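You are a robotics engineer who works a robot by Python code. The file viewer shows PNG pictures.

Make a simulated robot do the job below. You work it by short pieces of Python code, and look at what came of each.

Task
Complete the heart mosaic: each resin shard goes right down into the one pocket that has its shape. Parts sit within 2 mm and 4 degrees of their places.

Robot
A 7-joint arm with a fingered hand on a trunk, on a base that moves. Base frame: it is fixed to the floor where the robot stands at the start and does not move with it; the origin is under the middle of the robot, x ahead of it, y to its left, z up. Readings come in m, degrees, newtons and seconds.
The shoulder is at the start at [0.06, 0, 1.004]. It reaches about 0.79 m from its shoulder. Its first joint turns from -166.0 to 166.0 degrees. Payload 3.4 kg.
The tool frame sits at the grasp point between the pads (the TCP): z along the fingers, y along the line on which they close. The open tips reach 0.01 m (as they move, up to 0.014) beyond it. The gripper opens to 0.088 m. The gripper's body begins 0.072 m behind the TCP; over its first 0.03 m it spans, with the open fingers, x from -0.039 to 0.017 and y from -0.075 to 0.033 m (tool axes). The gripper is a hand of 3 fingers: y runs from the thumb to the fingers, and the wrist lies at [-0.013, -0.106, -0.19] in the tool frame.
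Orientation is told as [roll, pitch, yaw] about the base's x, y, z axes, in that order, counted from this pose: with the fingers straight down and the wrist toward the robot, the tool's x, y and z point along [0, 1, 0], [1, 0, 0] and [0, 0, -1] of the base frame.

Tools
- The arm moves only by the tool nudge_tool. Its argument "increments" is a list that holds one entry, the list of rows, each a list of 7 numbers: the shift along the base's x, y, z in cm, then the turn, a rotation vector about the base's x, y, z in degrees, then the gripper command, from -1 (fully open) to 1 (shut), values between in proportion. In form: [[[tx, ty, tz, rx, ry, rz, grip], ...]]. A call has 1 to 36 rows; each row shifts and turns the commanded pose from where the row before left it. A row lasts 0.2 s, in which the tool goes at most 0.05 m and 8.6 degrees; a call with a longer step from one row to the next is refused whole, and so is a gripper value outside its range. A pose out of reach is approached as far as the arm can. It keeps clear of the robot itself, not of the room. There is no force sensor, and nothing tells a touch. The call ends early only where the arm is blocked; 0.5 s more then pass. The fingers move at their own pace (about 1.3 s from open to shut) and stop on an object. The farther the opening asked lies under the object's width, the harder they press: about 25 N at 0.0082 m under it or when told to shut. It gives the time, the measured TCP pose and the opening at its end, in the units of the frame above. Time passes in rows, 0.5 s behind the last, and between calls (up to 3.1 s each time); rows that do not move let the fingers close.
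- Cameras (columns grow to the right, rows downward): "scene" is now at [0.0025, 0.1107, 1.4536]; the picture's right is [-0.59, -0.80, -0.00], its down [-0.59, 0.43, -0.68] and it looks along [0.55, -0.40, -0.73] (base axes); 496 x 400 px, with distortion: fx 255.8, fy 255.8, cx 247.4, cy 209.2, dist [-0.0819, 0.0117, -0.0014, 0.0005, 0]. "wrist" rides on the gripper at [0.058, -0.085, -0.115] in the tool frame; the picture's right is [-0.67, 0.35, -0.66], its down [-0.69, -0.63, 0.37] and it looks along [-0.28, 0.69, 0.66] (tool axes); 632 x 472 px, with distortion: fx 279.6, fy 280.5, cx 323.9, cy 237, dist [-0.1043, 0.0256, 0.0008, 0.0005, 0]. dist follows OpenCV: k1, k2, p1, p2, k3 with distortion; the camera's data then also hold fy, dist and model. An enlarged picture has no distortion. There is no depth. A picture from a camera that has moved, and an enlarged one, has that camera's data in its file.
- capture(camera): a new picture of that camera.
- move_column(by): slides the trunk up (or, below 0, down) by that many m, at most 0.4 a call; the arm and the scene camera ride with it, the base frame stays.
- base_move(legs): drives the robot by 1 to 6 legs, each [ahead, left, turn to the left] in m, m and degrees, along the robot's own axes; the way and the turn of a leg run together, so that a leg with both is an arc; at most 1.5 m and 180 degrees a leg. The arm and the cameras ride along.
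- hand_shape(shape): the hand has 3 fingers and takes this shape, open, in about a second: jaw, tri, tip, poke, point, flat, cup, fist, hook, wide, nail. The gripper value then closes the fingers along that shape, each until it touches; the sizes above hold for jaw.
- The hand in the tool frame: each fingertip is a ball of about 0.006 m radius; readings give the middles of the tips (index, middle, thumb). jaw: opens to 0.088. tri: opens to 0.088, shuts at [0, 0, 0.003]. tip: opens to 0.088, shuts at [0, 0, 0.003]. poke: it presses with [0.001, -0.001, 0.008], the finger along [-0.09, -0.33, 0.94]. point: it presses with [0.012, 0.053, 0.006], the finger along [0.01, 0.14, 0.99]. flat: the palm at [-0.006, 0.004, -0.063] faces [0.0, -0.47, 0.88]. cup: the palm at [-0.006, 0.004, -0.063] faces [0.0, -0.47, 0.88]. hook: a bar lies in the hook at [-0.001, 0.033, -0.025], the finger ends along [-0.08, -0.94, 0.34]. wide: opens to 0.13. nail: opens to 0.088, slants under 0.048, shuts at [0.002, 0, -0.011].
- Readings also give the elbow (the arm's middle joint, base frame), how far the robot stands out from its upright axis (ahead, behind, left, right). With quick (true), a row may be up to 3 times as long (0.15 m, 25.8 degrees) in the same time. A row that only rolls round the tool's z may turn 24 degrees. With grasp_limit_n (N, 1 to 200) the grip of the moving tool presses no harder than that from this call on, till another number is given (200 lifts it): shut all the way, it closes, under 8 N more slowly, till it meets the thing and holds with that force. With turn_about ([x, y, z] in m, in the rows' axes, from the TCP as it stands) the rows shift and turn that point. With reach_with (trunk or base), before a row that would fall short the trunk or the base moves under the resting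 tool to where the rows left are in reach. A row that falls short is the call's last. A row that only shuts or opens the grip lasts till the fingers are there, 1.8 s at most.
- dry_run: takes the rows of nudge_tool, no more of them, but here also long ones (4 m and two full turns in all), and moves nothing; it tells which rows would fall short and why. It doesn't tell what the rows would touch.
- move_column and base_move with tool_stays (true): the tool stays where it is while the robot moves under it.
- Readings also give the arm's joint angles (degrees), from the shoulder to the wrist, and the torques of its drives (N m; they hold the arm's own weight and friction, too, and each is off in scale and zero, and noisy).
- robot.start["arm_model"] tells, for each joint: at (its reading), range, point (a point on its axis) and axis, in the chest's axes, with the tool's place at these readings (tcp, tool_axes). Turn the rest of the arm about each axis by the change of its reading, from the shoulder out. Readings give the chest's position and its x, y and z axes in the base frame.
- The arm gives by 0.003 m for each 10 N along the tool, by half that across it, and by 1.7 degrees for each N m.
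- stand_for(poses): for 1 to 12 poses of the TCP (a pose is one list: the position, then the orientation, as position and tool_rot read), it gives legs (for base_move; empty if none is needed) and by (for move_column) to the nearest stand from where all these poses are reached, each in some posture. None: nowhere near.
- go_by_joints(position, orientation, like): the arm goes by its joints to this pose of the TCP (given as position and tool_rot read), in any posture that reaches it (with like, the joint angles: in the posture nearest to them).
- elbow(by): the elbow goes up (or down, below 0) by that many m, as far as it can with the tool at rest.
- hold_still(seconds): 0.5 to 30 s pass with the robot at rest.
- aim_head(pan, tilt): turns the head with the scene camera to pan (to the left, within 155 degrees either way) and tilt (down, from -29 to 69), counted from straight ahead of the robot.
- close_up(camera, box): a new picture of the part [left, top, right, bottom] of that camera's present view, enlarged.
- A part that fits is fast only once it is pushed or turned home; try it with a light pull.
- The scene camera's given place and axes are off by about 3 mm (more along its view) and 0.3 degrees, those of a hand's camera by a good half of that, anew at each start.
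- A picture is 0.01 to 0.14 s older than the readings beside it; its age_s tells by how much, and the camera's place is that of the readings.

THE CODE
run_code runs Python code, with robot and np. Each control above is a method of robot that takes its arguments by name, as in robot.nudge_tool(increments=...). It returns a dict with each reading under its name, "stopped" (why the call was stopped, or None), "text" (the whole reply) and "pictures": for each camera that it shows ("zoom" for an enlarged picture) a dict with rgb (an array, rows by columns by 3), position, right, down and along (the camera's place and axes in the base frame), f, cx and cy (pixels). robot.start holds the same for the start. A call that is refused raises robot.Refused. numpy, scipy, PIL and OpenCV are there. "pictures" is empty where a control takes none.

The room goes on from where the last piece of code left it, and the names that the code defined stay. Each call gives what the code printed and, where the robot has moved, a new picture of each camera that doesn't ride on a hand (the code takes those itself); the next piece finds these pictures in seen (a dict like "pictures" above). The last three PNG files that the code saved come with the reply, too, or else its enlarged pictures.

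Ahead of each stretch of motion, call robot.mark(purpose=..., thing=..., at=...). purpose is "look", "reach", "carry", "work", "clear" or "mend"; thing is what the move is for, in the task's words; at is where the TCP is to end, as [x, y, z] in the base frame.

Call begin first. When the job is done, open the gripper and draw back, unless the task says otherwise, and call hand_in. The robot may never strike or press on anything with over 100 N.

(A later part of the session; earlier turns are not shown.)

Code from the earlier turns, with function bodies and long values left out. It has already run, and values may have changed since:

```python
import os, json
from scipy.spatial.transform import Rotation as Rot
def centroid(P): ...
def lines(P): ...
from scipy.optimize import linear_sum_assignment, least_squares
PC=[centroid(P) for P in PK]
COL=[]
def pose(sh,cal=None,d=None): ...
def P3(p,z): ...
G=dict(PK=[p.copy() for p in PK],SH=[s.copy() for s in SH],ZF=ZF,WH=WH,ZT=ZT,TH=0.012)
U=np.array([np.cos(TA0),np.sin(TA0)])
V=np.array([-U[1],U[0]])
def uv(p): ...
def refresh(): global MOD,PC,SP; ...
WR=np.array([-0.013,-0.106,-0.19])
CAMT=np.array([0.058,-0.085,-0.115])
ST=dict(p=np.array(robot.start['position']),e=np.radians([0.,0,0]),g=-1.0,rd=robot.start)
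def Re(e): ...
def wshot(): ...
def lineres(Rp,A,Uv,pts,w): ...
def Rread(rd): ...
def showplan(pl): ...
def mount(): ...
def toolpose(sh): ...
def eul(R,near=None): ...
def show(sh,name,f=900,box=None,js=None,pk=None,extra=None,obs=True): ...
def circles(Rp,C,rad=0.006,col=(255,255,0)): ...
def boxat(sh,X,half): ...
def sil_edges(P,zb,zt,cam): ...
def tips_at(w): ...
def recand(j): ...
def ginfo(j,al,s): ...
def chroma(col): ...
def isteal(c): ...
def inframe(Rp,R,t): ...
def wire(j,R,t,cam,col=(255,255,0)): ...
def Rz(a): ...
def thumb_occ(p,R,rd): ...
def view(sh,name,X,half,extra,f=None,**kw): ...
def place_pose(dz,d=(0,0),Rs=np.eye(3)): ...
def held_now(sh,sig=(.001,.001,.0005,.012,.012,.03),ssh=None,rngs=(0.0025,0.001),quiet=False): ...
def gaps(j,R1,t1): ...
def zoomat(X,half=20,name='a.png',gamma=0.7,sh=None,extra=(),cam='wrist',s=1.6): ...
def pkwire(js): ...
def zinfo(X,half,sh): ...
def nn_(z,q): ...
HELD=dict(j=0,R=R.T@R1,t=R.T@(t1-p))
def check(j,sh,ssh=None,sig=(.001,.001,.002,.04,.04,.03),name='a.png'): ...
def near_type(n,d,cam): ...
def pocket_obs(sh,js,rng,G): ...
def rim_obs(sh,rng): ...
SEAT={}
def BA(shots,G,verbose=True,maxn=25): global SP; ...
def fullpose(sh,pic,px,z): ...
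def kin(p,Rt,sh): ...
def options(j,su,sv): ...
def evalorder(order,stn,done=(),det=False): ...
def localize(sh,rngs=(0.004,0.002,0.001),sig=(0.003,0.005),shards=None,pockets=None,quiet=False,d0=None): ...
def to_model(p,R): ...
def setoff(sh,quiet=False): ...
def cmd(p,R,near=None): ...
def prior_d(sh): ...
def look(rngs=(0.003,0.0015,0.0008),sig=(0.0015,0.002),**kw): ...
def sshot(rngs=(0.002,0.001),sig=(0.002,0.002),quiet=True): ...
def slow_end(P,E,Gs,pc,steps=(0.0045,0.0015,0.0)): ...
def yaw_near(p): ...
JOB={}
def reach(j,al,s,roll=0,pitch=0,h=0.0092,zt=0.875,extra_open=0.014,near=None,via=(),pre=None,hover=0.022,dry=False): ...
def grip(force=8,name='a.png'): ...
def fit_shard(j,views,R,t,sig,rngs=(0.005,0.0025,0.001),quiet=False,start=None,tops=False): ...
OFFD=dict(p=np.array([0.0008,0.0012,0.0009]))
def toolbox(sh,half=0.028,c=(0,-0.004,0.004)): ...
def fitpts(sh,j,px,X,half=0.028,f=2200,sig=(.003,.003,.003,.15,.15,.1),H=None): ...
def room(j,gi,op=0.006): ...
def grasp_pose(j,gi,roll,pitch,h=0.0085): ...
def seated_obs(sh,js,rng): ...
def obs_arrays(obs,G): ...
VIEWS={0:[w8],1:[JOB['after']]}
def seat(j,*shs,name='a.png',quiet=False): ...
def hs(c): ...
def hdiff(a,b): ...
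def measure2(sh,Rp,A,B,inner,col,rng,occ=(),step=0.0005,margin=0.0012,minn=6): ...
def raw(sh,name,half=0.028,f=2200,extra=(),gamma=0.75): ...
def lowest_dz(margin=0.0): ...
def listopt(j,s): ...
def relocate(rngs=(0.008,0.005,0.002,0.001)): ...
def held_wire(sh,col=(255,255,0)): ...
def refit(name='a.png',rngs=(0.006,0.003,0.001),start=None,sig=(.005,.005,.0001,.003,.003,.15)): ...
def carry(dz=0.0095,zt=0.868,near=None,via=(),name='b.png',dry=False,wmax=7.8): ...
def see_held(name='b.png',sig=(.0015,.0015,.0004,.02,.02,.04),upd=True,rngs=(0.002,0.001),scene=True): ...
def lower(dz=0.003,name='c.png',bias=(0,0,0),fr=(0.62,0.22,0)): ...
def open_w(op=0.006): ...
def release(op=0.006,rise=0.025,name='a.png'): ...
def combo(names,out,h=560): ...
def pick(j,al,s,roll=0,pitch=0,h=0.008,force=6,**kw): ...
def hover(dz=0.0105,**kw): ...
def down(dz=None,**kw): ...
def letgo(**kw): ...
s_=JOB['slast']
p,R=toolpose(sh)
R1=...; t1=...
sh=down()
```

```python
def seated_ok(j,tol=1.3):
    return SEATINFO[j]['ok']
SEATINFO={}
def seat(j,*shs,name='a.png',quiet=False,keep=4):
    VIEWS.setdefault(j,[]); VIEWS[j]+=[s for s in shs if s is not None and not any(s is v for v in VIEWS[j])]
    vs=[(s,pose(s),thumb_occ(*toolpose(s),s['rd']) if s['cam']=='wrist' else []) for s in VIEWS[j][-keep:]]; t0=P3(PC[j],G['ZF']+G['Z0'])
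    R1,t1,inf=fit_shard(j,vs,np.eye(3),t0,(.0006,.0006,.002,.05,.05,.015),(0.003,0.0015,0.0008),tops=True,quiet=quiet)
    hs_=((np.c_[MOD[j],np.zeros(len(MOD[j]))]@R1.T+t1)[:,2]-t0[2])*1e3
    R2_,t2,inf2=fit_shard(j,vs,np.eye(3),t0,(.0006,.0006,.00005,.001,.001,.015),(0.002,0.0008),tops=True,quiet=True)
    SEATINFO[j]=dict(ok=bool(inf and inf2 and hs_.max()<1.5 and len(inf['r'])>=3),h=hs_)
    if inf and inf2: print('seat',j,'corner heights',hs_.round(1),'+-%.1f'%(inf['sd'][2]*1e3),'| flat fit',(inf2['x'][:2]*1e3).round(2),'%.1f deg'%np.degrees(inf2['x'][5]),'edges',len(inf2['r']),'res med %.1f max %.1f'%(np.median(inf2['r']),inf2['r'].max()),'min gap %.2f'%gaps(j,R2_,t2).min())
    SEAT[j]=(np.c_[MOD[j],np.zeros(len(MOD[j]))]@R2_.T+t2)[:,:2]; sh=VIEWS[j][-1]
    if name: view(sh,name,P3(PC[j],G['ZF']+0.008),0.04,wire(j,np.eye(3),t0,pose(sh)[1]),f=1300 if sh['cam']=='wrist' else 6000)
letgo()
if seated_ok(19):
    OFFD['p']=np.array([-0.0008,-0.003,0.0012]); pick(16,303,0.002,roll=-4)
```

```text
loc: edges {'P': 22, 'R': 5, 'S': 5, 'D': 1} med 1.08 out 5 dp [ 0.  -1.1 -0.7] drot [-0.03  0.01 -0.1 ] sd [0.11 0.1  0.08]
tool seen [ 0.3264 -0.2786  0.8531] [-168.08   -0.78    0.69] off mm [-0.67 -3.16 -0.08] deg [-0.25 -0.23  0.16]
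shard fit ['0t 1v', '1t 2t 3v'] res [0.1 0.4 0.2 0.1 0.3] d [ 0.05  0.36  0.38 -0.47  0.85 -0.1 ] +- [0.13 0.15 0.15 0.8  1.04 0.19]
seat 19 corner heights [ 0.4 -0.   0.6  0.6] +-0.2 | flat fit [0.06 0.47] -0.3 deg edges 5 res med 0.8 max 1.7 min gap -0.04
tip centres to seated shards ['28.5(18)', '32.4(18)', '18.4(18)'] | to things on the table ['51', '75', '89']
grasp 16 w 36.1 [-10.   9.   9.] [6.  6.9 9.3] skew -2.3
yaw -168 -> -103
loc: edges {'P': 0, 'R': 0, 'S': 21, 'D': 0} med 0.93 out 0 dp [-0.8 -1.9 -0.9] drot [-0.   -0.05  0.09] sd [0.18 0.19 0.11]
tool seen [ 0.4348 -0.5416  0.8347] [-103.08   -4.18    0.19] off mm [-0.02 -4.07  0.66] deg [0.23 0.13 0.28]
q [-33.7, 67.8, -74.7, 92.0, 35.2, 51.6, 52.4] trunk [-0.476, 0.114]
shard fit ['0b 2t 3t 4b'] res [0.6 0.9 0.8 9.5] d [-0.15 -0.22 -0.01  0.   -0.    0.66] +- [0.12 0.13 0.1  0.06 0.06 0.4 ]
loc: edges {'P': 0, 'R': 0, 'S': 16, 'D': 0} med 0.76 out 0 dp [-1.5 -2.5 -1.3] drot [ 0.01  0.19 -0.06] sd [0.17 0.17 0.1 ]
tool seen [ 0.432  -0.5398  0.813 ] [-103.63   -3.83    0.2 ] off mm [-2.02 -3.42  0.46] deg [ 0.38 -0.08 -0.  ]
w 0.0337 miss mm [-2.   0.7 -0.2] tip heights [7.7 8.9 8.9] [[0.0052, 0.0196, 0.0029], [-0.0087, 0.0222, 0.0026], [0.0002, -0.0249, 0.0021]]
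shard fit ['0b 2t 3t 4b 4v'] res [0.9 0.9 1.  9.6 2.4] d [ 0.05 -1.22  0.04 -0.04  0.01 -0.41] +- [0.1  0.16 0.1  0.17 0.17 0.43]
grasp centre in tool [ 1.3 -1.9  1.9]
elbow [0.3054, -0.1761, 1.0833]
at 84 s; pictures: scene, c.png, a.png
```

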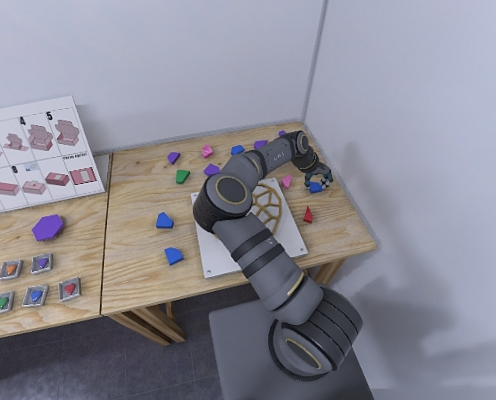

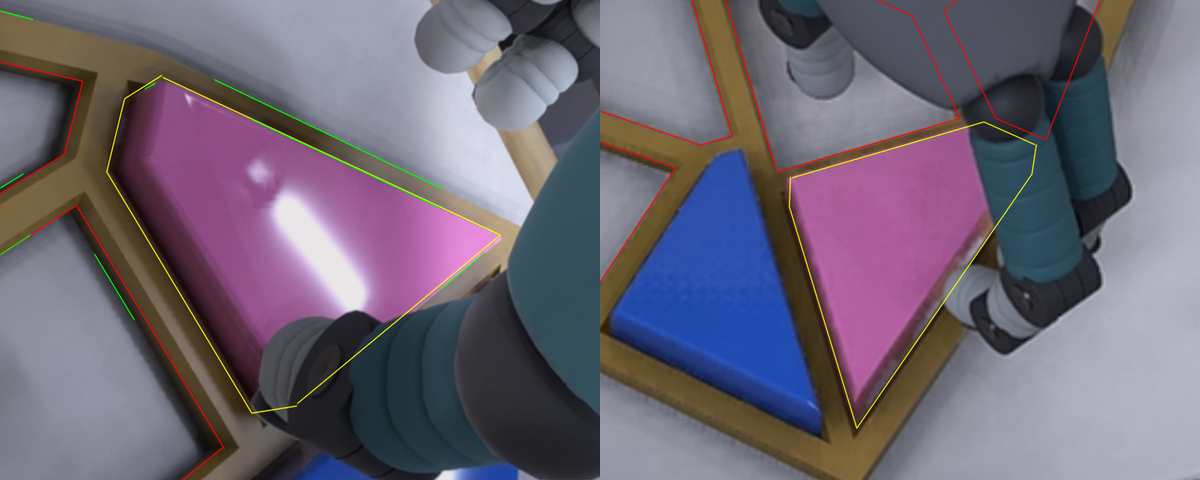

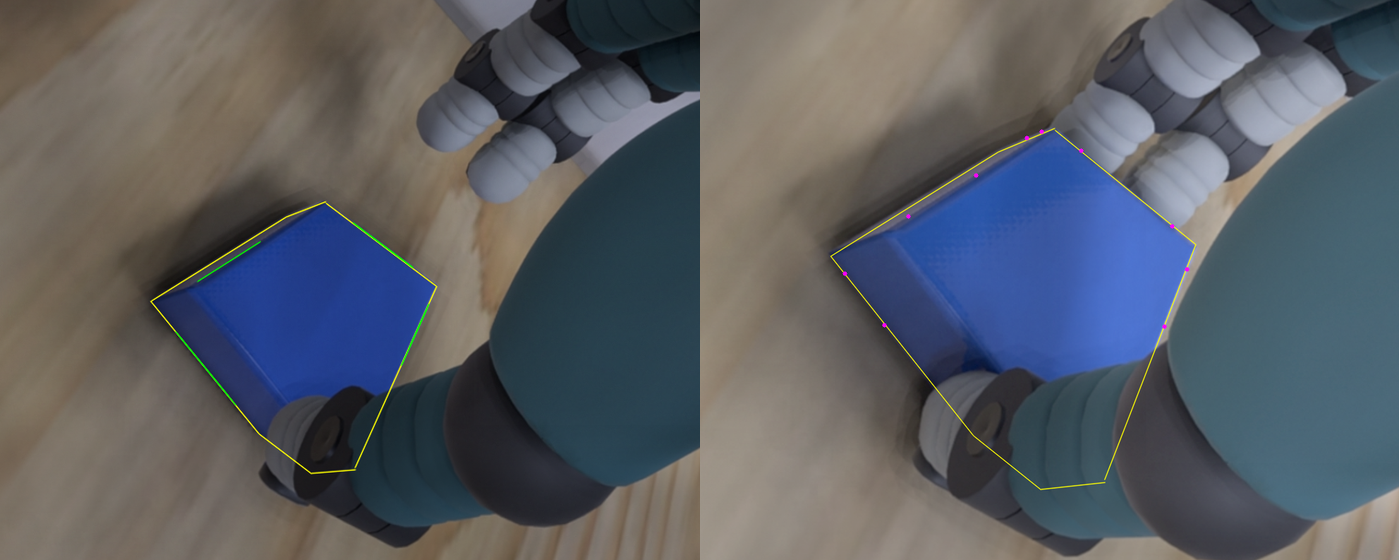

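```python
_sil=sil_edges
def good_edges(P,zb,zt,cam):
    n,d=lines(P); c=centroid(P); inc=(n@cam[:2]-d)/np.linalg.norm(cam-P3(c,zb)); out=[]
    for i,k,A,B in _sil(P,zb,zt,cam):
        if k=='b' and inc[i]<0.2: continue
        if k=='v' and max(inc[i],inc[i-1])<0.2: continue
        out.append((i,k,A,B))
    return out
def fit_shard(j,views,R,t,sig,rngs=(0.005,0.0025,0.001),quiet=False,start=None,tops=False):
    x=np.zeros(6) if start is None else np.array(start,float); sig=np.array(sig); P=MOD[j]; cen=np.array([0,0,G['TH']/2])
    def po(x): R1=R@Rot.from_rotvec(x[3:]).as_matrix(); return R1,t+R@x[:3]
    for rng in rngs:
        R1,t1=po(x); D=[]
        for sh,Rp,occ in views:
            Rl=inframe(Rp,R1,t1); ob=[]; oc=[((C-t1)@R1,rad) for C,rad in occ]
            for i,k,A,B in good_edges(P,0.0035 if tops else 0,G['TH'],Rl[1]):
                if tops and k=='b': continue
                m=measure2(sh,Rl,A,B,cen,COL[j],rng,oc,margin=0.0012 if k!='v' else 0.0016)
                if m: ob.append((A,(B-A)/np.linalg.norm(B-A),m[0],np.hypot(0.3/sh['ts'][0]['f']*np.sqrt(1+20/m[1]),(0.00011 if k=='t' else 0.00015)/m[2]),(i,k)))
            sh['hobs']=ob
            if ob: D.append((Rp,[np.array([o[k] for o in ob]) for k in range(4)]))
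        if not D: print('no shard edges'); return R,t,None
        def fun(x):
            R1,t1=po(x); return np.concatenate([lineres(inframe(Rp,R1,t1),*ar) for Rp,ar in D])
        for fs in ((30,6,2.5) if rng>0.0019 else (5,2.5)):
            for _ in range(4):
                w=1/np.sqrt(1+(np.repeat(np.abs(fun(x)).reshape(-1,2).max(1),2)/fs)**2)
                o=least_squares(lambda x:np.r_[fun(x)*w,x/sig],x,x_scale=1e-3); x=o.x
    r=np.abs(fun(x)).reshape(-1,2).max(1); sd=np.sqrt(np.diag(np.linalg.inv(o.jac.T@o.jac))); u=np.r_[[1e3]*3,[57.3]*3]
    if not quiet: print('shard fit',[' '.join('%d%s'%ob[4] for ob in v[0]['hobs']) for v in views],'res',r.round(1),'d',(x*u).round(1),'+-',(sd*u).round(1))
    return po(x)+(dict(x=x,sd=sd,r=r),)
refit('t2.png'); os.remove('t2.png')
OFFD['p']=np.array([-0.0008,-0.002,0.001])
sh=hover()
```

```text
shard fit ['0b 2t 3t'] res [0.8 0.2 1.2] d [-0.  -1.2  0.  -0.  -0.  -0.6] +- [0.1 0.2 0.1 0.2 0.2 0.5]
grasp centre in tool [ 1.3 -1.9  1.9]
yaw -104 -> -57 16 rows
q [-111.5, 32.8, -81.3, 137.2, -7.5, 32.4, 82.3] elbow [0.072, -0.0874, 1.2198] trunk [-0.476, 0.114]
loc: edges {'P': 48, 'R': 13, 'S': 49, 'D': 11} med 0.64 out 7 dp [-0.9 -1.7 -0.1] drot [-0.02  0.09 -0.09] sd [0.04 0.03 0.03]
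tool seen [ 0.3712 -0.2182  0.8362] [-56.53  -4.1    0.39] off mm [-0.04 -2.75  0.74] deg [-0.02  0.32  0.11]
as held: mm [ 0.7  -0.76 10.26] deg [-0.02  0.32  0.11]
shard fit ['0b 2t 3t', '1b 2b 3t 3v'] res [0.2 0.4 0.1 0.2 0.6 0.3 0.7] d [ 0.2  0.4  0.8  0.1  0.5 -0.8] +- [0.1 0.2 0.2 0.6 1.  0.5]
shard to pocket mm [ 0.85 -0.33 11.06] deg [ 0.1   0.85 -0.74] gaps [ 1.15  1.16  0.87 -0.33 -0.43]
w 0.0332 tips over floor [17.8 19.1 20.1]
at 88 s; pictures: scene, a.png
```

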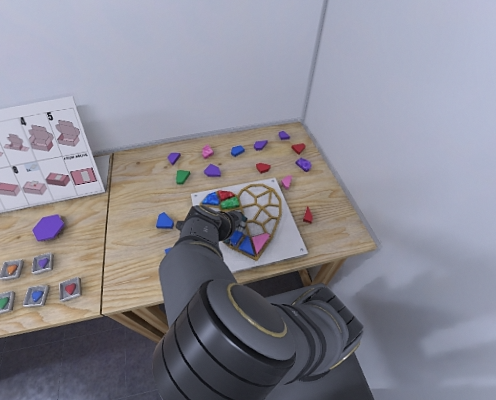

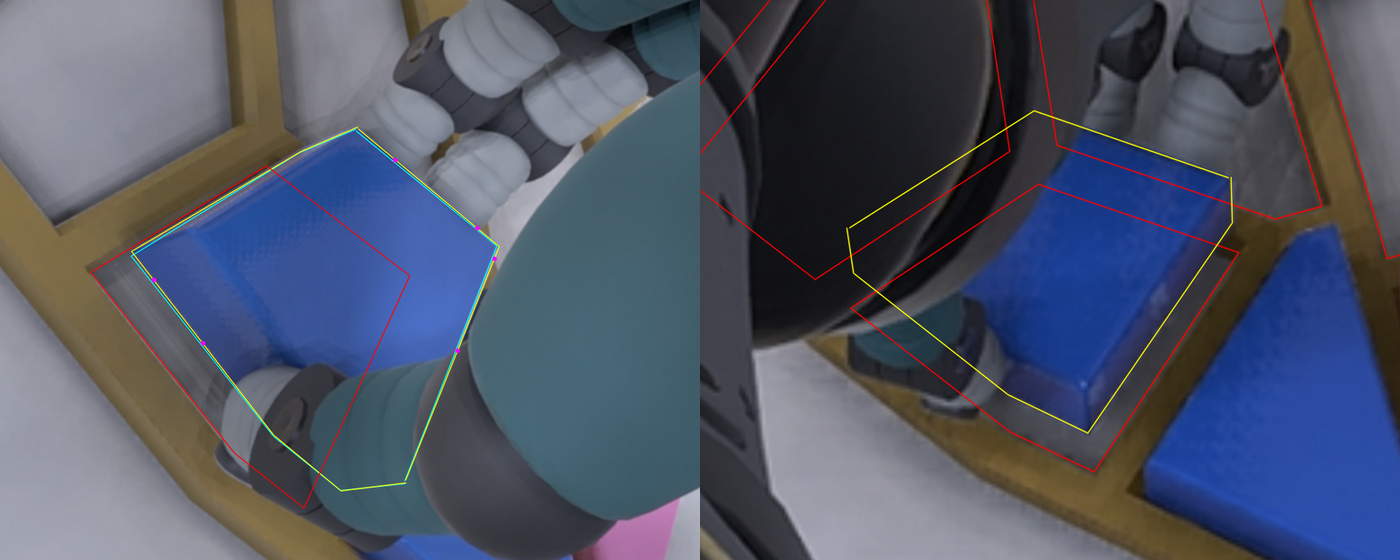

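```python
def centred(tol=-0.75,zmax=0.0052):
    R1,t1=JOB['pose']; g=gaps(HELD['j'],R1,t1).min(); ok=g>tol and t1[2]-G['ZF']<zmax
    if not ok: print('NOT centred',g)
    return ok
sh=down()
if centred(): letgo()
```

```text
tips over shard foot [7.  8.2 8.9] lowest dz [3.1 2.  2.3]
loc: edges {'P': 47, 'R': 12, 'S': 50, 'D': 11} med 0.66 out 6 dp [-1.1 -0.6 -1. ] drot [-0.1   0.05 -0.03] sd [0.04 0.03 0.03]
tool seen [ 0.3694 -0.2176  0.8288] [-55.86  -3.58  -0.19] off mm [-0.8  -2.45  1.22] deg [-0.12  0.42  0.04]
as held: mm [-0.78  0.29  3.61] deg [-0.09  0.09 -0.07]
shard fit ['0b 2t 3t', '1b 2b 3t 3v'] res [1.2 0.6 1.6 1.9 1.4 0.5 0.5] d [-0.3 -0.3 -0.4 -1.2 -0.6  0.8] +- [0.1 0.2 0.2 0.6 0.9 0.5]
shard to pocket mm [-1.11  0.    3.26] deg [-1.29 -0.52  0.73] gaps [-0.1   0.01 -0.54  1.11  1.57]
w 0.0332 tips over floor [10.6 11.8 12. ]
loc: edges {'P': 54, 'R': 13, 'S': 53, 'D': 12} med 0.62 out 8 dp [-0.8 -0.8 -0.4] drot [-0.11 -0.06 -0.11] sd [0.04 0.04 0.03]
tool seen [ 0.3688 -0.2174  0.8534] [-55.84  -3.55  -0.14] off mm [-1.4  -2.3   0.91] deg [-0.05  0.42  0.06]
shard fit ['3t 3v', '2t 3t'] res [0.2 0.6 0.3 0.1] d [-0.3  0.2  0.2 -0.7 -0.4 -0. ] +- [0.2 0.3 0.4 1.4 1.9 0.7]
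seat 16 corner heights [ 0.  -0.  -0.   0.6  0.5] +-0.4 | flat fit [-0.4   0.02] -0.0 deg edges 4 res med 0.5 max 1.2 min gap 0.28
at 92 s; pictures: scene, c.png
```

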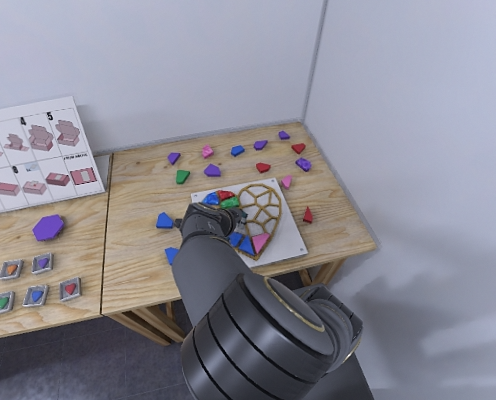

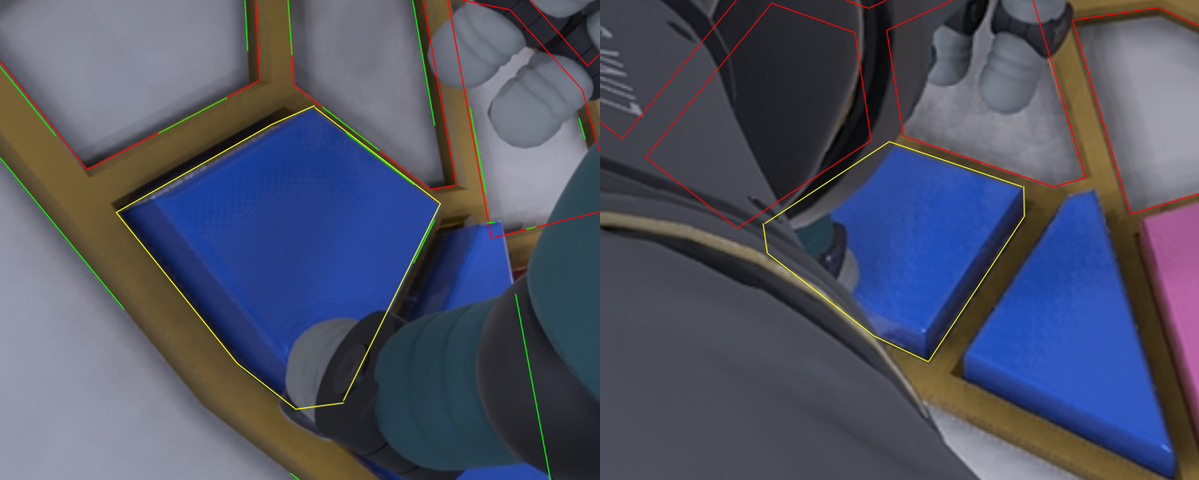

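```python
for al,s in ((54,0.006),(57,0.005),(57,0.007),(54,0.004)):
    gi=ginfo(7,al,s); print(al,s,gi['angs'],gi['e'],gi['w'].round(4))
OFFD['p']=np.array([-0.0005,-0.003,0.0013]); pick(7,55,0.0055)
```

```text
54 0.006 [6. 0. 0.] [ 5.8  8.1 22.1] 0.0244
57 0.005 [ 3. -3. -3.] [ 3.7  8.2 22.3] 0.0241
57 0.007 [ 3. -3. -3.] [ 5.7  6.2 20.3] 0.0243
54 0.004 [6. 0. 0.] [ 3.8 10.1 24.1] 0.0241
tip centres to seated shards ['129.7(5)', '88.4(5)', '94.0(5)'] | to things on the table ['71', '24', '32']
grasp 7 w 24.2 [ 5. -1. -1.] [ 4.9  8.3 22.3] skew 0.2
yaw -56 -> 43
would fall short: row 4, 5, 6, 7, 8, 9, 10, 11, 12, 13, 14, 15, 17 (row 4: joint 4 at its end (1 is at the shoulder); short by 0.016 m and 7.0 degrees; another posture of the arm reaches the last pose; with reach_with the robot looks for a place from which the rows are in reach)
fingertips at the last pose, as now bent (base frame): [[0.361, -0.424, 0.832], [0.371, -0.435, 0.832], [0.324, -0.466, 0.832]]
Traceback (most recent call last):
  File "code71", line 3, in <module>
    OFFD['p']=np.array([-0.0005,-0.003,0.0013]); pick(7,55,0.0055)
                                                 ~~~~^^^^^^^^^^^^^
  File "code64", line 9, in pick
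    room(j,ginfo(j,al,s)); sh=reach(j,al,s,roll,pitch,h,**kw)
                              ~~~~~^^^^^^^^^^^^^^^^^^^^^^^^^^
  File "code38", line 58, in reach
    run(P,E,Gs,quiet=True); sh=look(); setoff(sh); JOB['hover']=sh; print('q',ST['rd']['joint angles'],'trunk',ST['rd']['trunk travel left (down, up)'])
    ~~~^^^^^^^^^^^^^^^^^^^
  File "code20", line 29, in run
    if 'every row is in reach' not in d['text']: print(d['text']); raise RuntimeError('dry run')
                                                                   ^^^^^^^^^^^^^^^^^^^^^^^^^^^^^
RuntimeError: dry run
at 92 s; pictures: scene
```

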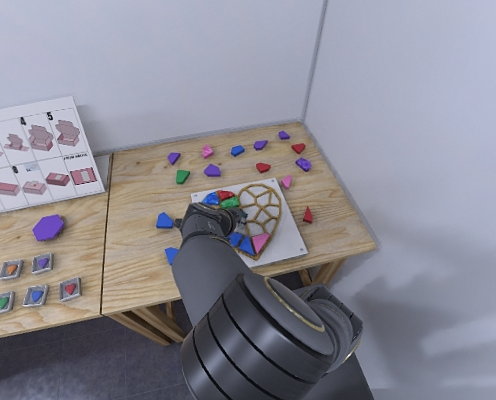

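```python
def UV(u,v,z): return P3(u*U+v*V,z)
def wristdist(P,E):
    ch=np.array(ST['rd']['chest position']); sh=ch+0.061*np.array(ST['rd']['chest axes'][0])
    return np.array([np.linalg.norm(p+Re(e)@WR-sh) for p,e in zip(P,E)])
via=[(UV(0.475,-0.20,0.885),np.radians([-25,0,0])),(UV(0.475,-0.30,0.885),np.radians([12,0,0]))]
reach(7,55,0.0055,h=0.008,via=via,dry=True)
```

```text
grasp 7 w 24.2 [ 5. -1. -1.] [ 4.9  8.3 22.3] skew 0.2
yaw -56 -> 43
every row is in reach
fingertips at the last pose, as now bent (base frame): [[0.36, -0.424, 0.832], [0.371, -0.435, 0.832], [0.324, -0.466, 0.832]]
at 92 s; pictures: scene
```

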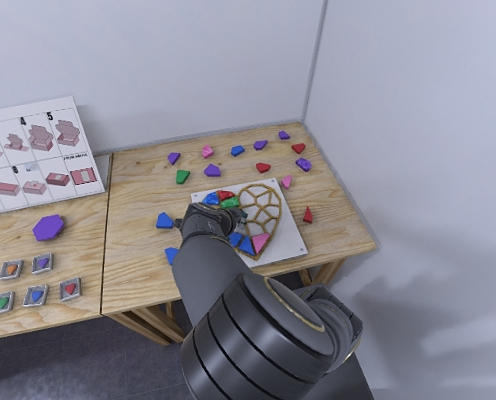

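```python
pick(7,55,0.0055,via=via)
```

```text
tip centres to seated shards ['129.7(5)', '88.4(5)', '94.0(5)'] | to things on the table ['71', '24', '32']
grasp 7 w 24.2 [ 5. -1. -1.] [ 4.9  8.3 22.3] skew 0.2
yaw -56 -> 43
loc: edges {'P': 60, 'R': 9, 'S': 52, 'D': 15} med 0.62 out 1 dp [ 0.2 -0.7 -1.9] drot [-0.09 -0.04  0.02] sd [0.05 0.05 0.04]
tool seen [ 0.343  -0.4485  0.8354] [43.48 -0.11  0.19] off mm [-1.73 -3.91  1.33] deg [-0.21  0.07  0.39]
q [-93.0, -32.1, -128.1, 116.0, 16.4, 47.3, -106.4] trunk [-0.476, 0.114]
shard fit ['0b 0v 1b 3t'] res [1.  1.1 1.2 0.9] d [ 0.4 -0.2  0.   0.  -0.   0.7] +- [0.1 0.1 0.1 0.1 0.1 0.4]
loc: edges {'P': 60, 'R': 8, 'S': 44, 'D': 11} med 0.6 out 1 dp [-0.7  0.7  0.3] drot [-0.01 -0.01 -0.06] sd [0.04 0.05 0.05]
tool seen [ 0.344  -0.447   0.8136] [42.98 -0.13  0.18] off mm [-1.97 -3.31  1.55] deg [-0.43  0.11  0.28]
w 0.0218 miss mm [-0.2  0.6  0.2] tip heights [8.  8.3 9.5] [[0.0051, 0.0166, 0.0035], [-0.0095, 0.0148, 0.0032], [-0.0001, -0.0171, 0.0021]]
shard fit ['0b 0v 1b 3t'] res [1.1 0.1 0.9 6.2] d [ 1.5  1.6  0.   0.  -0.  -1.3] +- [0.2 0.1 0.1 0.2 0.2 0.6]
grasp centre in tool [-0.9 -1.1  2.6]
elbow [0.0596, -0.4155, 1.1971]
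at 99 s; pictures: scene, a.png
```

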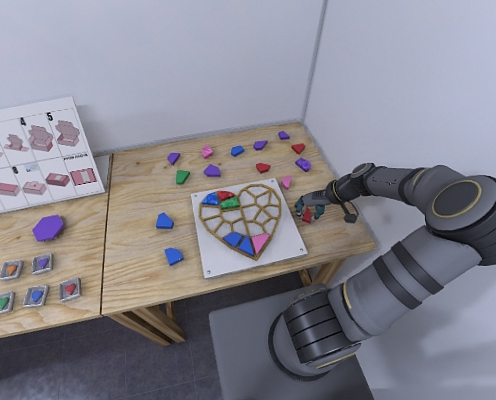

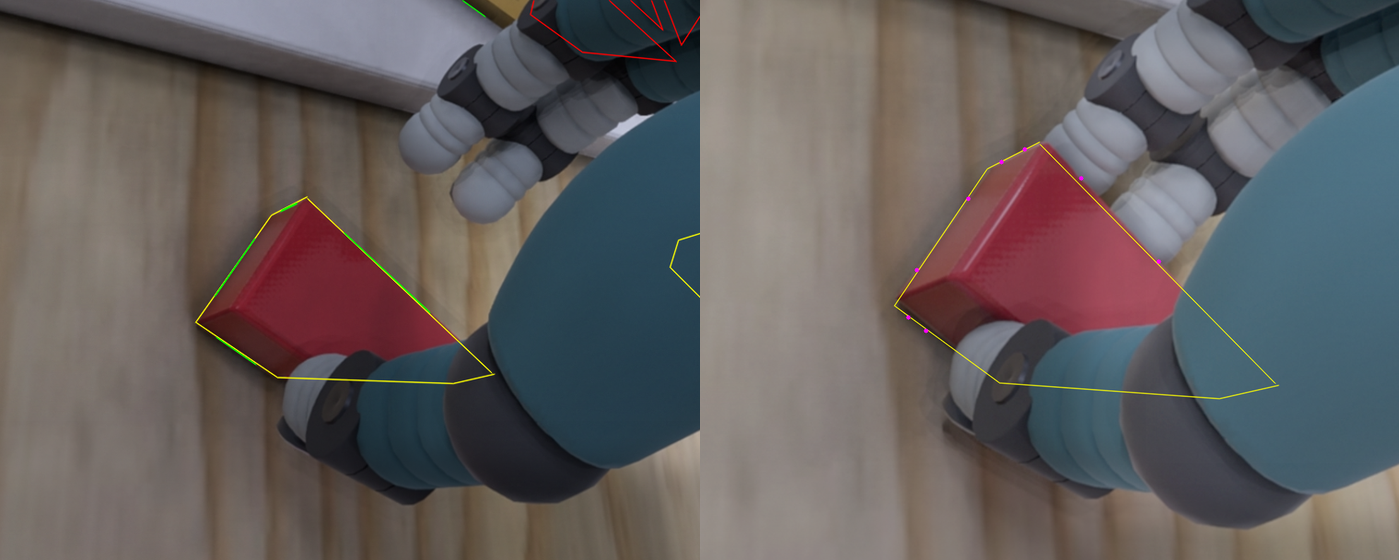

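```python
def fit_shard(j,views,R,t,sig,rngs=(0.005,0.0025,0.001),quiet=False,start=None,tops=False):
    x=np.zeros(6) if start is None else np.array(start,float); sig=np.array(sig); P=MOD[j]; cen=np.array([0,0,G['TH']/2])
    def po(x): R1=R@Rot.from_rotvec(x[3:]).as_matrix(); return R1,t+R@x[:3]
    for rng in rngs:
        R1,t1=po(x); D=[]
        for sh,Rp,occ in views:
            Rl=inframe(Rp,R1,t1); ob=[]; oc=[((C-t1)@R1,rad) for C,rad in occ]
            for i,k,A,B in good_edges(P,0.0035 if tops else 0,G['TH'],Rl[1]):
                if tops and k=='b': continue
                m=measure2(sh,Rl,A,B,cen,COL[j],rng,oc,margin=0.0012 if k!='v' else 0.0016)
                if m: ob.append((A,(B-A)/np.linalg.norm(B-A),m[0],np.hypot(0.3/sh['ts'][0]['f']*np.sqrt(1+20/m[1]),(0.00011 if k=='t' else 0.00015*np.sqrt(1+25/m[1]))/m[2]),(i,k)))
            sh['hobs']=ob
            if ob: D.append((Rp,[np.array([o[k] for o in ob]) for k in range(4)]))
        if not D: print('no shard edges'); return R,t,None
        def fun(x):
            R1,t1=po(x); return np.concatenate([lineres(inframe(Rp,R1,t1),*ar) for Rp,ar in D])
        for fs in (30,6,2.5):
            for _ in range(3):
                w=1/np.sqrt(1+(np.repeat(np.abs(fun(x)).reshape(-1,2).max(1),2)/fs)**2)
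                o=least_squares(lambda x:np.r_[fun(x)*w,x/sig],x,x_scale=1e-3); x=o.x
    r=np.abs(fun(x)).reshape(-1,2).max(1); sd=np.sqrt(np.diag(np.linalg.inv(o.jac.T@o.jac))); u=np.r_[[1e3]*3,[57.3]*3]
    if not quiet: print('shard fit',[' '.join('%d%s'%ob[4] for ob in v[0]['hobs']) for v in views],'res',r.round(1),'d',(x*u).round(1),'+-',(sd*u).round(1))
    return po(x)+(dict(x=x,sd=sd,r=r),)
refit('t2.png'); os.remove('t2.png')
OFFD['p']=np.array([-0.0012,-0.003,0.0014])
sh=hover()
```

```text
shard fit ['0b 0v 1b 3t'] res [1.  0.2 2.1 3.6] d [ 1.8  1.8  0.   0.  -0.  -1.7] +- [0.2 0.1 0.1 0.2 0.2 0.7]
grasp centre in tool [-1.  -0.7  2.5]
yaw 43 -> 57 10 rows
q [-113.7, -42.4, -126.9, 103.1, 5.1, 48.6, -94.1] elbow [0.1276, -0.4181, 1.183] trunk [-0.476, 0.114]
loc: edges {'P': 55, 'R': 8, 'S': 44, 'D': 14} med 0.67 out 3 dp [-0.2 -0.2 -0.6] drot [-0.   -0.07  0.  ] sd [0.04 0.03 0.03]
tool seen [ 0.438  -0.3863  0.8371] [56.67 -0.09  0.49] off mm [-0.09 -2.21  1.5 ] deg [-0.21  0.18  0.13]
as held: mm [ 1.08  0.76 10.59] deg [-0.21  0.18  0.13]
shard fit ['0b 0v 1b 3t', '0b 0v 1t 1v 2t 3t'] res [0.7 1.3 0.4 0.8 0.4 0.4 1.  0.3 0.3 0.5] d [-0.9 -0.2 -0.2  0.9  0.5 -0.8] +- [0.2 0.1 0.2 1.  0.7 0.3]
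shard to pocket mm [ 0.15  0.59 10.44] deg [ 0.65  0.69 -0.65] gaps [ 0.21  1.23  0.83 -0.17]
w 0.0174 tips over floor [18.5 17.4 19.4]
at 101 s; pictures: scene, a.png
```

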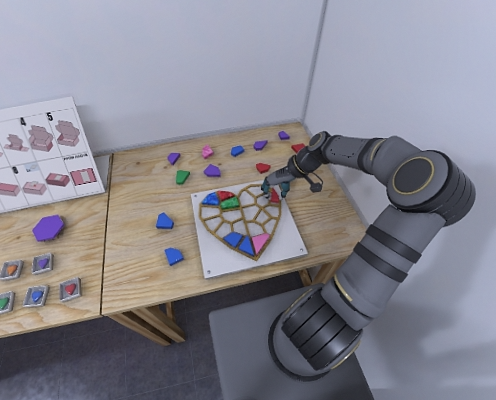

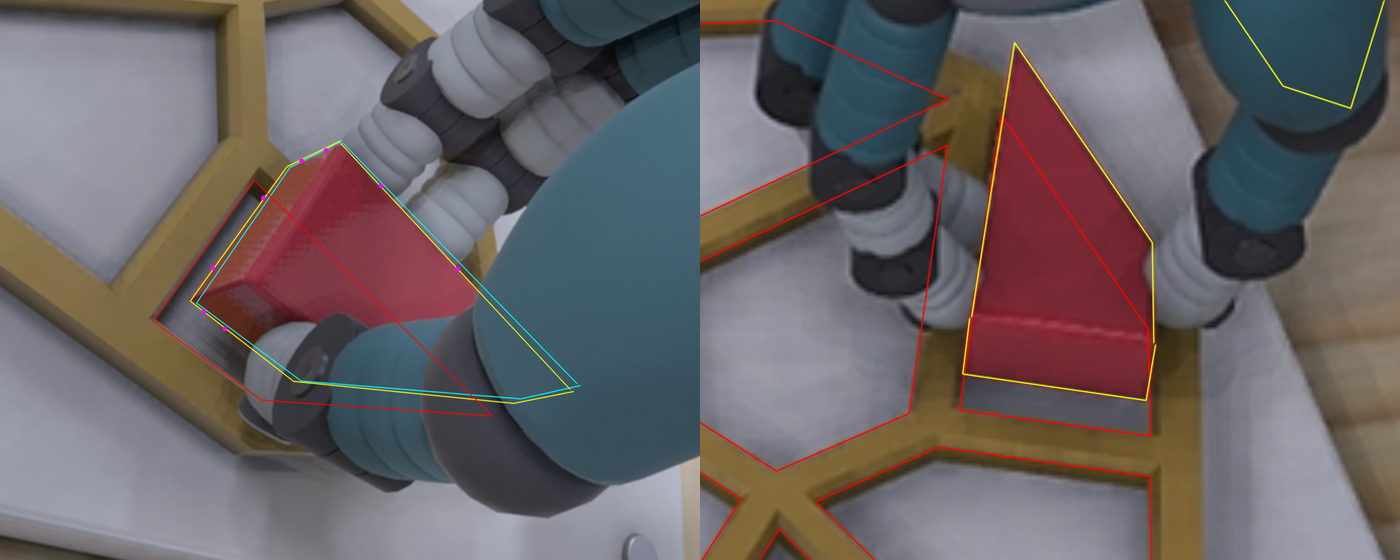

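```python
sh=down()
if centred(): letgo()
def bodyv(p,R):
    return {k:uv(p+R@np.array(o)).round(3).tolist() for k,o in dict(wrist=WR,cam=CAMT,knuckle=(-0.01,0.04,-0.06),palm=(-0.013,-0.05,-0.12),thumb=(0,-0.04,-0.03)).items()}
for al,s,ro in ((11,0.002,-20),(11,0.002,-14),(9,0.002,-14),(14,0.002,-14),(273,0.0,14),(273,0.0,20)):
    gi=ginfo(9,al,s); pg,Rg=grasp_pose(9,gi,ro,0,0.008)
    print(al,ro,gi['angs'],gi['e'],'D',[np.linalg.norm(pg+Rg@WR-UV(u,-0.219,1.003)).round(3) for u in (0.108,0.153)],bodyv(pg,Rg))
```

```text
tips over shard foot [7.8 7.  8.9] lowest dz [2.3 3.1 2.2]
loc: edges {'P': 52, 'R': 8, 'S': 42, 'D': 13} med 0.65 out 2 dp [ 0.   0.2 -0.5] drot [ 0.    0.04 -0.06] sd [0.04 0.03 0.03]
tool seen [ 0.4367 -0.3864  0.8301] [57.13 -1.15  0.37] off mm [-1.03 -1.79  1.91] deg [-0.05 -0.08 -0.05]
as held: mm [-0.89  0.43  3.55] deg [ 0.17 -0.26 -0.18]
shard fit ['0b 0v 3t', '0b 0v 1t 1v 2t 3t'] res [1.4 1.9 0.9 0.3 1.1 2.6 0.5 0.7 0.9] d [-0.2  0.2  0.   0.6  1.5  0.1] +- [0.2 0.1 0.2 0.8 0.7 0.3]
shard to pocket mm [-1.09  0.63  3.59] deg [ 0.78  1.25 -0.1 ] gaps [-0.65  0.62  1.16  0.71]
w 0.0174 tips over floor [11.4 10.6 12.4]
loc: edges {'P': 53, 'R': 10, 'S': 46, 'D': 13} med 0.79 out 3 dp [-0.1 -0.9  0.8] drot [ 0.05 -0.03 -0.08] sd [0.04 0.04 0.03]
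tool seen [ 0.436 -0.387  0.855] [57.14 -1.16  0.44] off mm [-1.79 -2.41  1.74] deg [-0.12 -0.05 -0.04]
shard fit ['0v 1t 1v 2t 3t', '0v 3t'] res [3.3 1.1 0.6 0.2 0.7 0.3 0.4] d [ 0.8  0.1  0.4  0.4 -0.3 -0. ] +- [0.3 0.2 0.2 1.4 1.2 0.3]
seat 7 corner heights [0.5 0.2 0.2 0.4] +-0.2 | flat fit [0.85 0.01] -0.3 deg edges 7 res med 0.9 max 3.1 min gap 0.00
11 -20 [ 20. -18. -18.] [14.   8.8 23.2] D [np.float64(0.551), np.float64(0.51)] {'wrist': [0.612, -0.441], 'cam': [0.619, -0.395], 'knuckle': [0.764, -0.434], 'palm': [0.673, -0.446], 'thumb': [0.689, -0.46]}
11 -14 [ 20. -18. -18.] [14.   8.8 23.2] D [np.float64(0.565), np.float64(0.524)] {'wrist': [0.619, -0.46], 'cam': [0.622, -0.405], 'knuckle': [0.766, -0.44], 'palm': [0.677, -0.458], 'thumb': [0.69, -0.463]}
9 -14 [ 22. -16. -16.] [13.1  9.7 22.4] D [np.float64(0.563), np.float64(0.522)] {'wrist': [0.619, -0.456], 'cam': [0.624, -0.401], 'knuckle': [0.767, -0.441], 'palm': [0.677, -0.456], 'thumb': [0.689, -0.462]}
14 -14 [ 17. -21. -21.] [15.3  7.4 22.3] D [np.float64(0.568), np.float64(0.527)] {'wrist': [0.619, -0.465], 'cam': [0.62, -0.41], 'knuckle': [0.765, -0.438], 'palm': [0.678, -0.46], 'thumb': [0.69, -0.465]}
273 14 [  3.  -0. -55.] [13.4  6.9  0. ] D [np.float64(0.565), np.float64(0.522)] {'wrist': [0.651, -0.373], 'cam': [0.741, -0.378], 'knuckle': [0.712, -0.51], 'palm': [0.678, -0.425], 'thumb': [0.714, -0.429]}
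273 20 [  3.  -0. -55.] [13.4  6.9  0. ] D [np.float64(0.548), np.float64(0.505)] {'wrist': [0.633, -0.377], 'cam': [0.727, -0.38], 'knuckle': [0.706, -0.511], 'palm': [0.667, -0.427], 'thumb': [0.711, -0.429]}
at 104 s; pictures: scene, c.png
```

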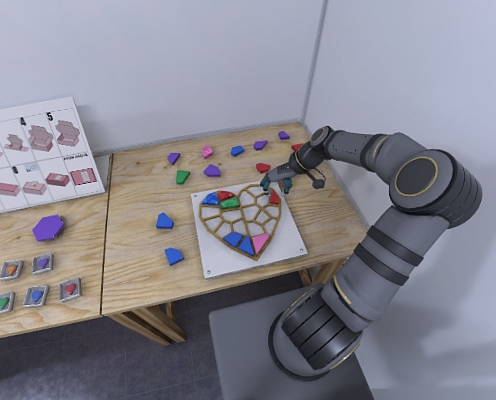

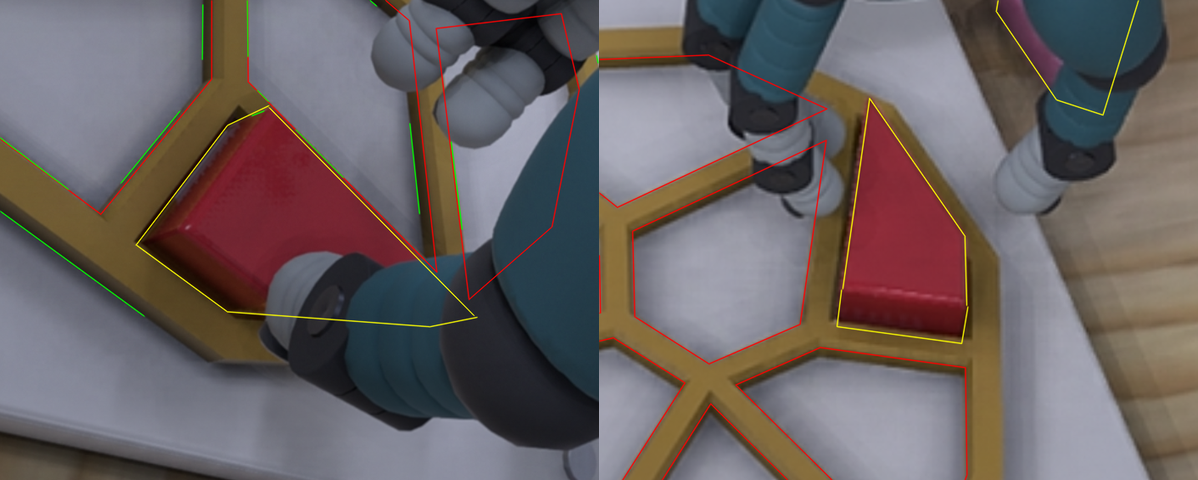

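```python
OFFD['p']=np.array([-0.0008,-0.003,0.0014])
reach(9,12,0.002,roll=-17,h=0.0078,dry=True)
pick(9,12,0.002,roll=-17,h=0.0078)
```

```text
grasp 9 w 35.2 [ 19. -19. -19.] [14.5  8.3 23.1] skew 4.8
yaw 57 -> 8
every row is in reach
fingertips at the last pose, as now bent (base frame): [[0.642, -0.589, 0.829], [0.644, -0.602, 0.834], [0.601, -0.599, 0.833]]
tip centres to seated shards ['34.7(16)', '45.0(0)', '38.7(0)'] | to things on the table ['34', '37', '37']
grasp 9 w 35.2 [ 19. -19. -19.] [14.5  8.3 23.1] skew 4.8
yaw 57 -> 8
loc: edges {'P': 0, 'R': 0, 'S': 23, 'D': 0} med 0.89 out 1 dp [ 0.7 -0.7 -0.7] drot [ 0.03 -0.11  0.08] sd [0.16 0.15 0.09]
tool seen [ 0.6215 -0.5972  0.8334] [  8.35 -17.17   0.23] off mm [-0.34 -3.63 -0.09] deg [-0.2   0.2   0.41]
q [-138.5, -73.1, -129.8, 42.2, -39.9, 39.3, -40.8] trunk [-0.476, 0.114]
shard fit ['0b 2t 3t 4b 4v'] res [0.3 1.8 0.2 1.1 0.6] d [-0.1 -0.2 -0.   0.   0.   0.5] +- [0.2 0.1 0.1 0.1 0.1 0.4]
loc: edges {'P': 0, 'R': 0, 'S': 17, 'D': 0} med 0.81 out 0 dp [ 0.1 -1.4 -1.3] drot [ 0.01 -0.1   0.08] sd [0.13 0.15 0.09]
tool seen [ 0.6203 -0.596   0.8133] [  7.82 -16.79  -0.04] off mm [-1.03 -3.06  0.41] deg [0.02 0.19 0.29]
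w 0.0318 miss mm [-0.7  0.6  0.5] tip heights [5.8 9.9 8.8] [[0.0051, 0.0227, 0.0042], [-0.0088, 0.0169, 0.0041], [-0.0006, -0.0265, 0.0028]]
shard fit ['0b 3t 4b 4v'] res [0.1 0.2 0.2 0.4] d [-1.9  0.3 -0.   0.   0.  -1.3] +- [0.2 0.1 0.1 0.2 0.2 0.4]
grasp centre in tool [-0.2 -4.3  2.5]
elbow [0.2333, -0.4291, 1.0521]
at 109 s; pictures: scene, a.png
```

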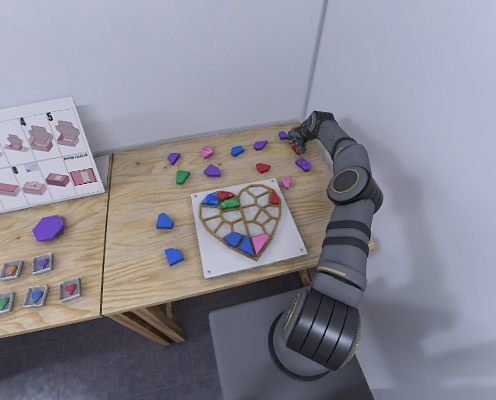

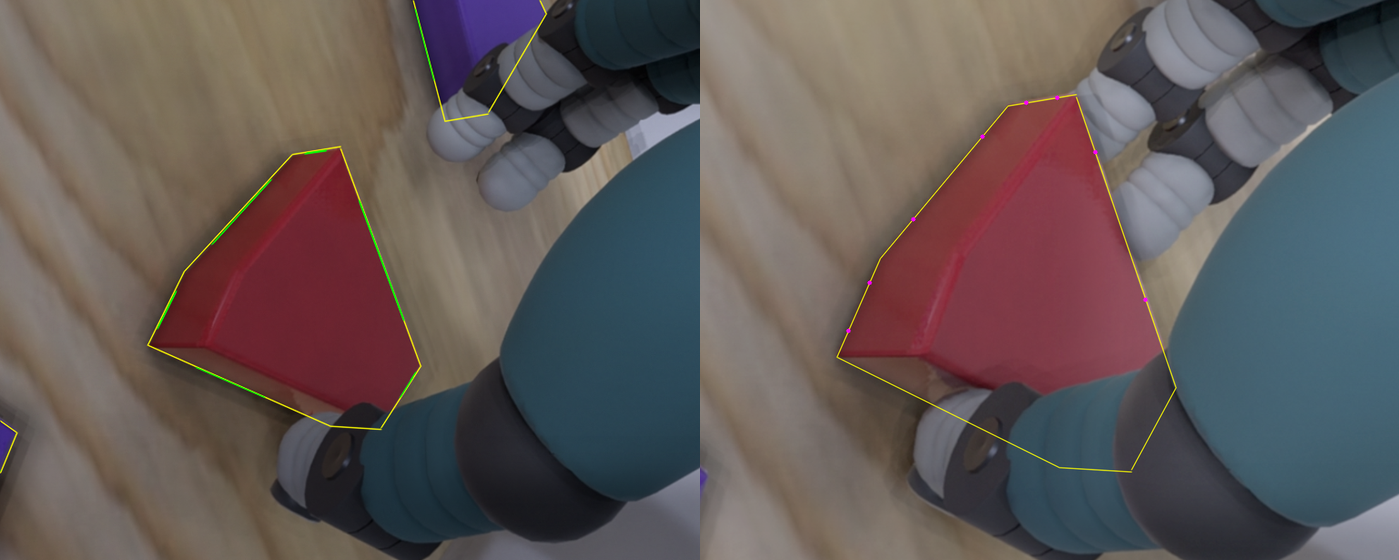

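```python
OFFD['p']=np.array([-0.0008,-0.002,0.0014])
carry(dz=0.0115,dry=True)
```

```text
yaw 8 -> 13 19 rows
every row is in reach
fingertips at the last pose, as now bent (base frame): [[0.472, -0.174, 0.832], [0.469, -0.189, 0.836], [0.424, -0.19, 0.835]]
at 109 s; pictures: scene
```

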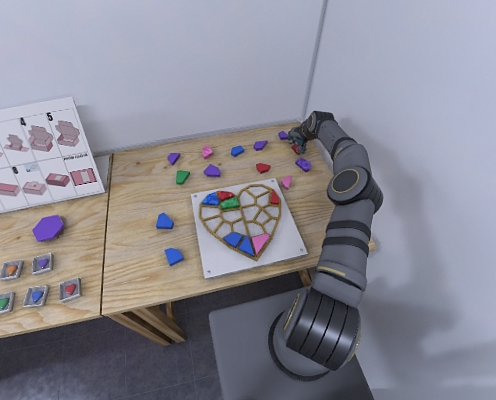

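```python
sh=hover(dz=0.0115)
```

```text
yaw 8 -> 13 19 rows
q [-143.1, -21.2, -113.2, 134.7, -99.9, 30.8, 80.2] elbow [0.1571, -0.2979, 1.2403] trunk [-0.476, 0.114]
loc: edges {'P': 38, 'R': 7, 'S': 52, 'D': 3} med 0.72 out 4 dp [ 1.3 -0.9 -0.5] drot [-0.04 -0.04 -0.1 ] sd [0.03 0.04 0.03]
tool seen [ 0.4493 -0.1838  0.8383] [ 13.11 -17.01   0.45] off mm [-1.49 -2.48  1.93] deg [-0.31  0.43 -0.03]
as held: mm [-0.78 -0.54 12.07] deg [-0.31  0.43 -0.03]
shard fit ['0b 3t 4b 4v', ''] res [0.1 0.3 0.4 0.1] d [1.2 1.2 0.1 2.2 1.4 1.1] +- [0.7 0.3 0.5 0.9 1.2 1.1]
shard to pocket mm [ 0.47  0.67 12.19] deg [1.88 1.83 1.08] gaps [ 0.32  0.92  1.21 -0.19 -0.4 ]
w 0.0298 tips over floor [18.3 23.2 22.3]
at 114 s; pictures: scene, a.png
```

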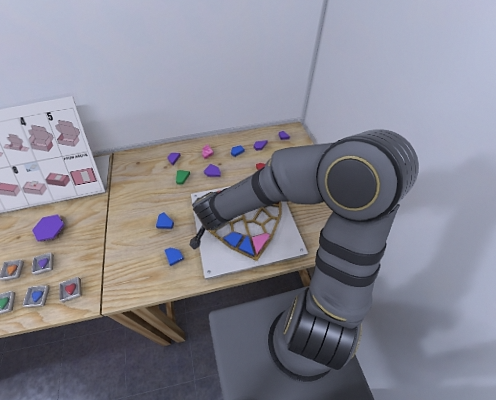

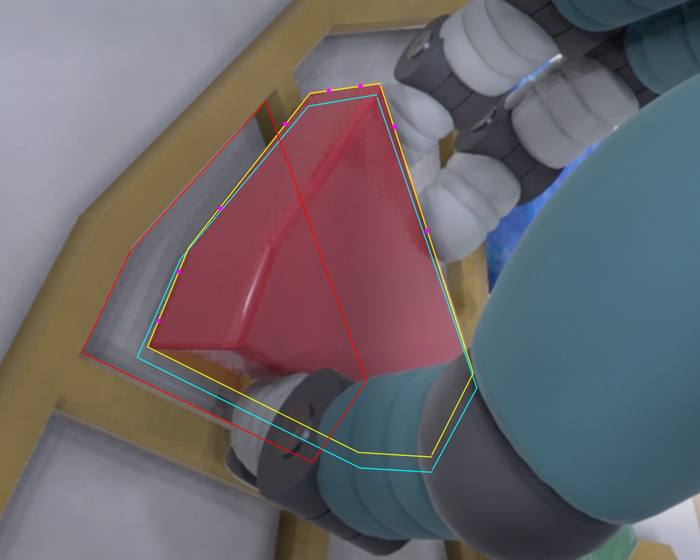

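```python
sh=down()
```

```text
tips over shard foot [ 6.5 11.8  9.6] lowest dz [ 3.6 -1.7  1.5]
loc: edges {'P': 32, 'R': 7, 'S': 51, 'D': 3} med 0.75 out 1 dp [ 1.2 -1.  -0.5] drot [-0.07 -0.04 -0.07] sd [0.03 0.05 0.03]
tool seen [ 0.4487 -0.1837  0.8304] [ 12.04 -19.08  -1.34] off mm [-1.34 -2.02  2.64] deg [-0.06  0.07 -0.03]
as held: mm [0.22 0.52 4.3 ] deg [ 0.25 -0.36  0.  ]
shard fit ['0b 3t 4b 4v', ''] res [0.2 0.2 0.2 0.2] d [ 0.1  0.1 -0.   0.6  0.2 -0.1] +- [0.5 0.2 0.4 0.6 0.9 0.9]
shard to pocket mm [0.28 0.61 4.29] deg [ 0.86 -0.2  -0.06] gaps [0.15 1.15 1.2  0.38 0.02]
w 0.0298 tips over floor [11.  16.2 13.8]
at 115 s; pictures: scene, b.png
```

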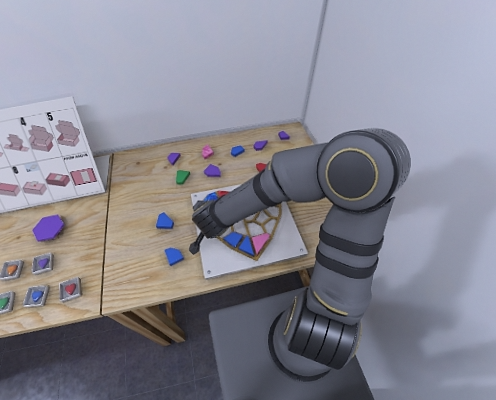

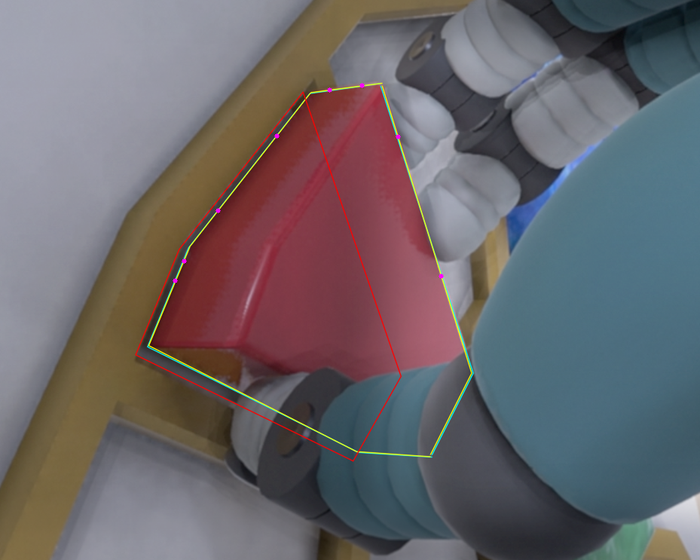

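```python
letgo()
for al,s in ((59,0.002),(59,0.001),(57,0.002),(62,0.0),(62,0.002)):
    gi=ginfo(4,al,s); print(al,s,gi['angs'],gi['e'],gi['w'].round(4)); room(4,gi,0.004)
```

```text
loc: edges {'P': 39, 'R': 7, 'S': 52, 'D': 6} med 0.82 out 4 dp [-0.2 -1.4  0.9] drot [ 0.   -0.01 -0.04] sd [0.03 0.04 0.03]
tool seen [ 0.4483 -0.184   0.854 ] [ 12.15 -19.05  -1.23] off mm [-1.69 -2.33  1.25] deg [-0.06  0.18  0.08]
shard fit ['', '3t 4v'] res [0.1 0.2] d [-0.2 -0.4 -0.2 -0.2 -0.4 -0. ] +- [0.5 0.3 0.6 1.  2.7 0.8]
seat 9 corner heights [-0.4 -0.4 -0.2 -0.1 -0.2] +-0.6 | flat fit [-0.41 -0.33] 0.1 deg edges 2 res med 0.2 max 0.2 min gap 0.05
59 0.002 [-4.  8.  8.] [ 4.  10.4 10.2] 0.0547
tip centres to seated shards ['12.1(9)', '32.1(9)', '19.6(0)'] | to things on the table ['73', '52', '56']
59 0.001 [-4.  8.  8.] [ 5.  11.4  9.1] 0.0549
tip centres to seated shards ['11.5(5)', '32.2(0)', '18.7(0)'] | to things on the table ['72', '53', '55']
57 0.002 [-2. 10. 10.] [ 2.8 11.4  9. ] 0.0549
tip centres to seated shards ['10.8(9)', '32.2(0)', '18.6(0)'] | to things on the table ['75', '54', '54']
62 0.0 [-7.  5.  5.] [ 2.4 10.8  9.8] 0.0551
tip centres to seated shards ['8.5(5)', '32.5(9)', '19.3(0)'] | to things on the table ['69', '52', '56']
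62 0.002 [-7.  5.  5.] [ 4.4  8.8 11.8] 0.0546
tip centres to seated shards ['10.5(5)', '30.7(9)', '21.2(0)'] | to things on the table ['71', '50', '58']
at 117 s; pictures: scene, c.png
```

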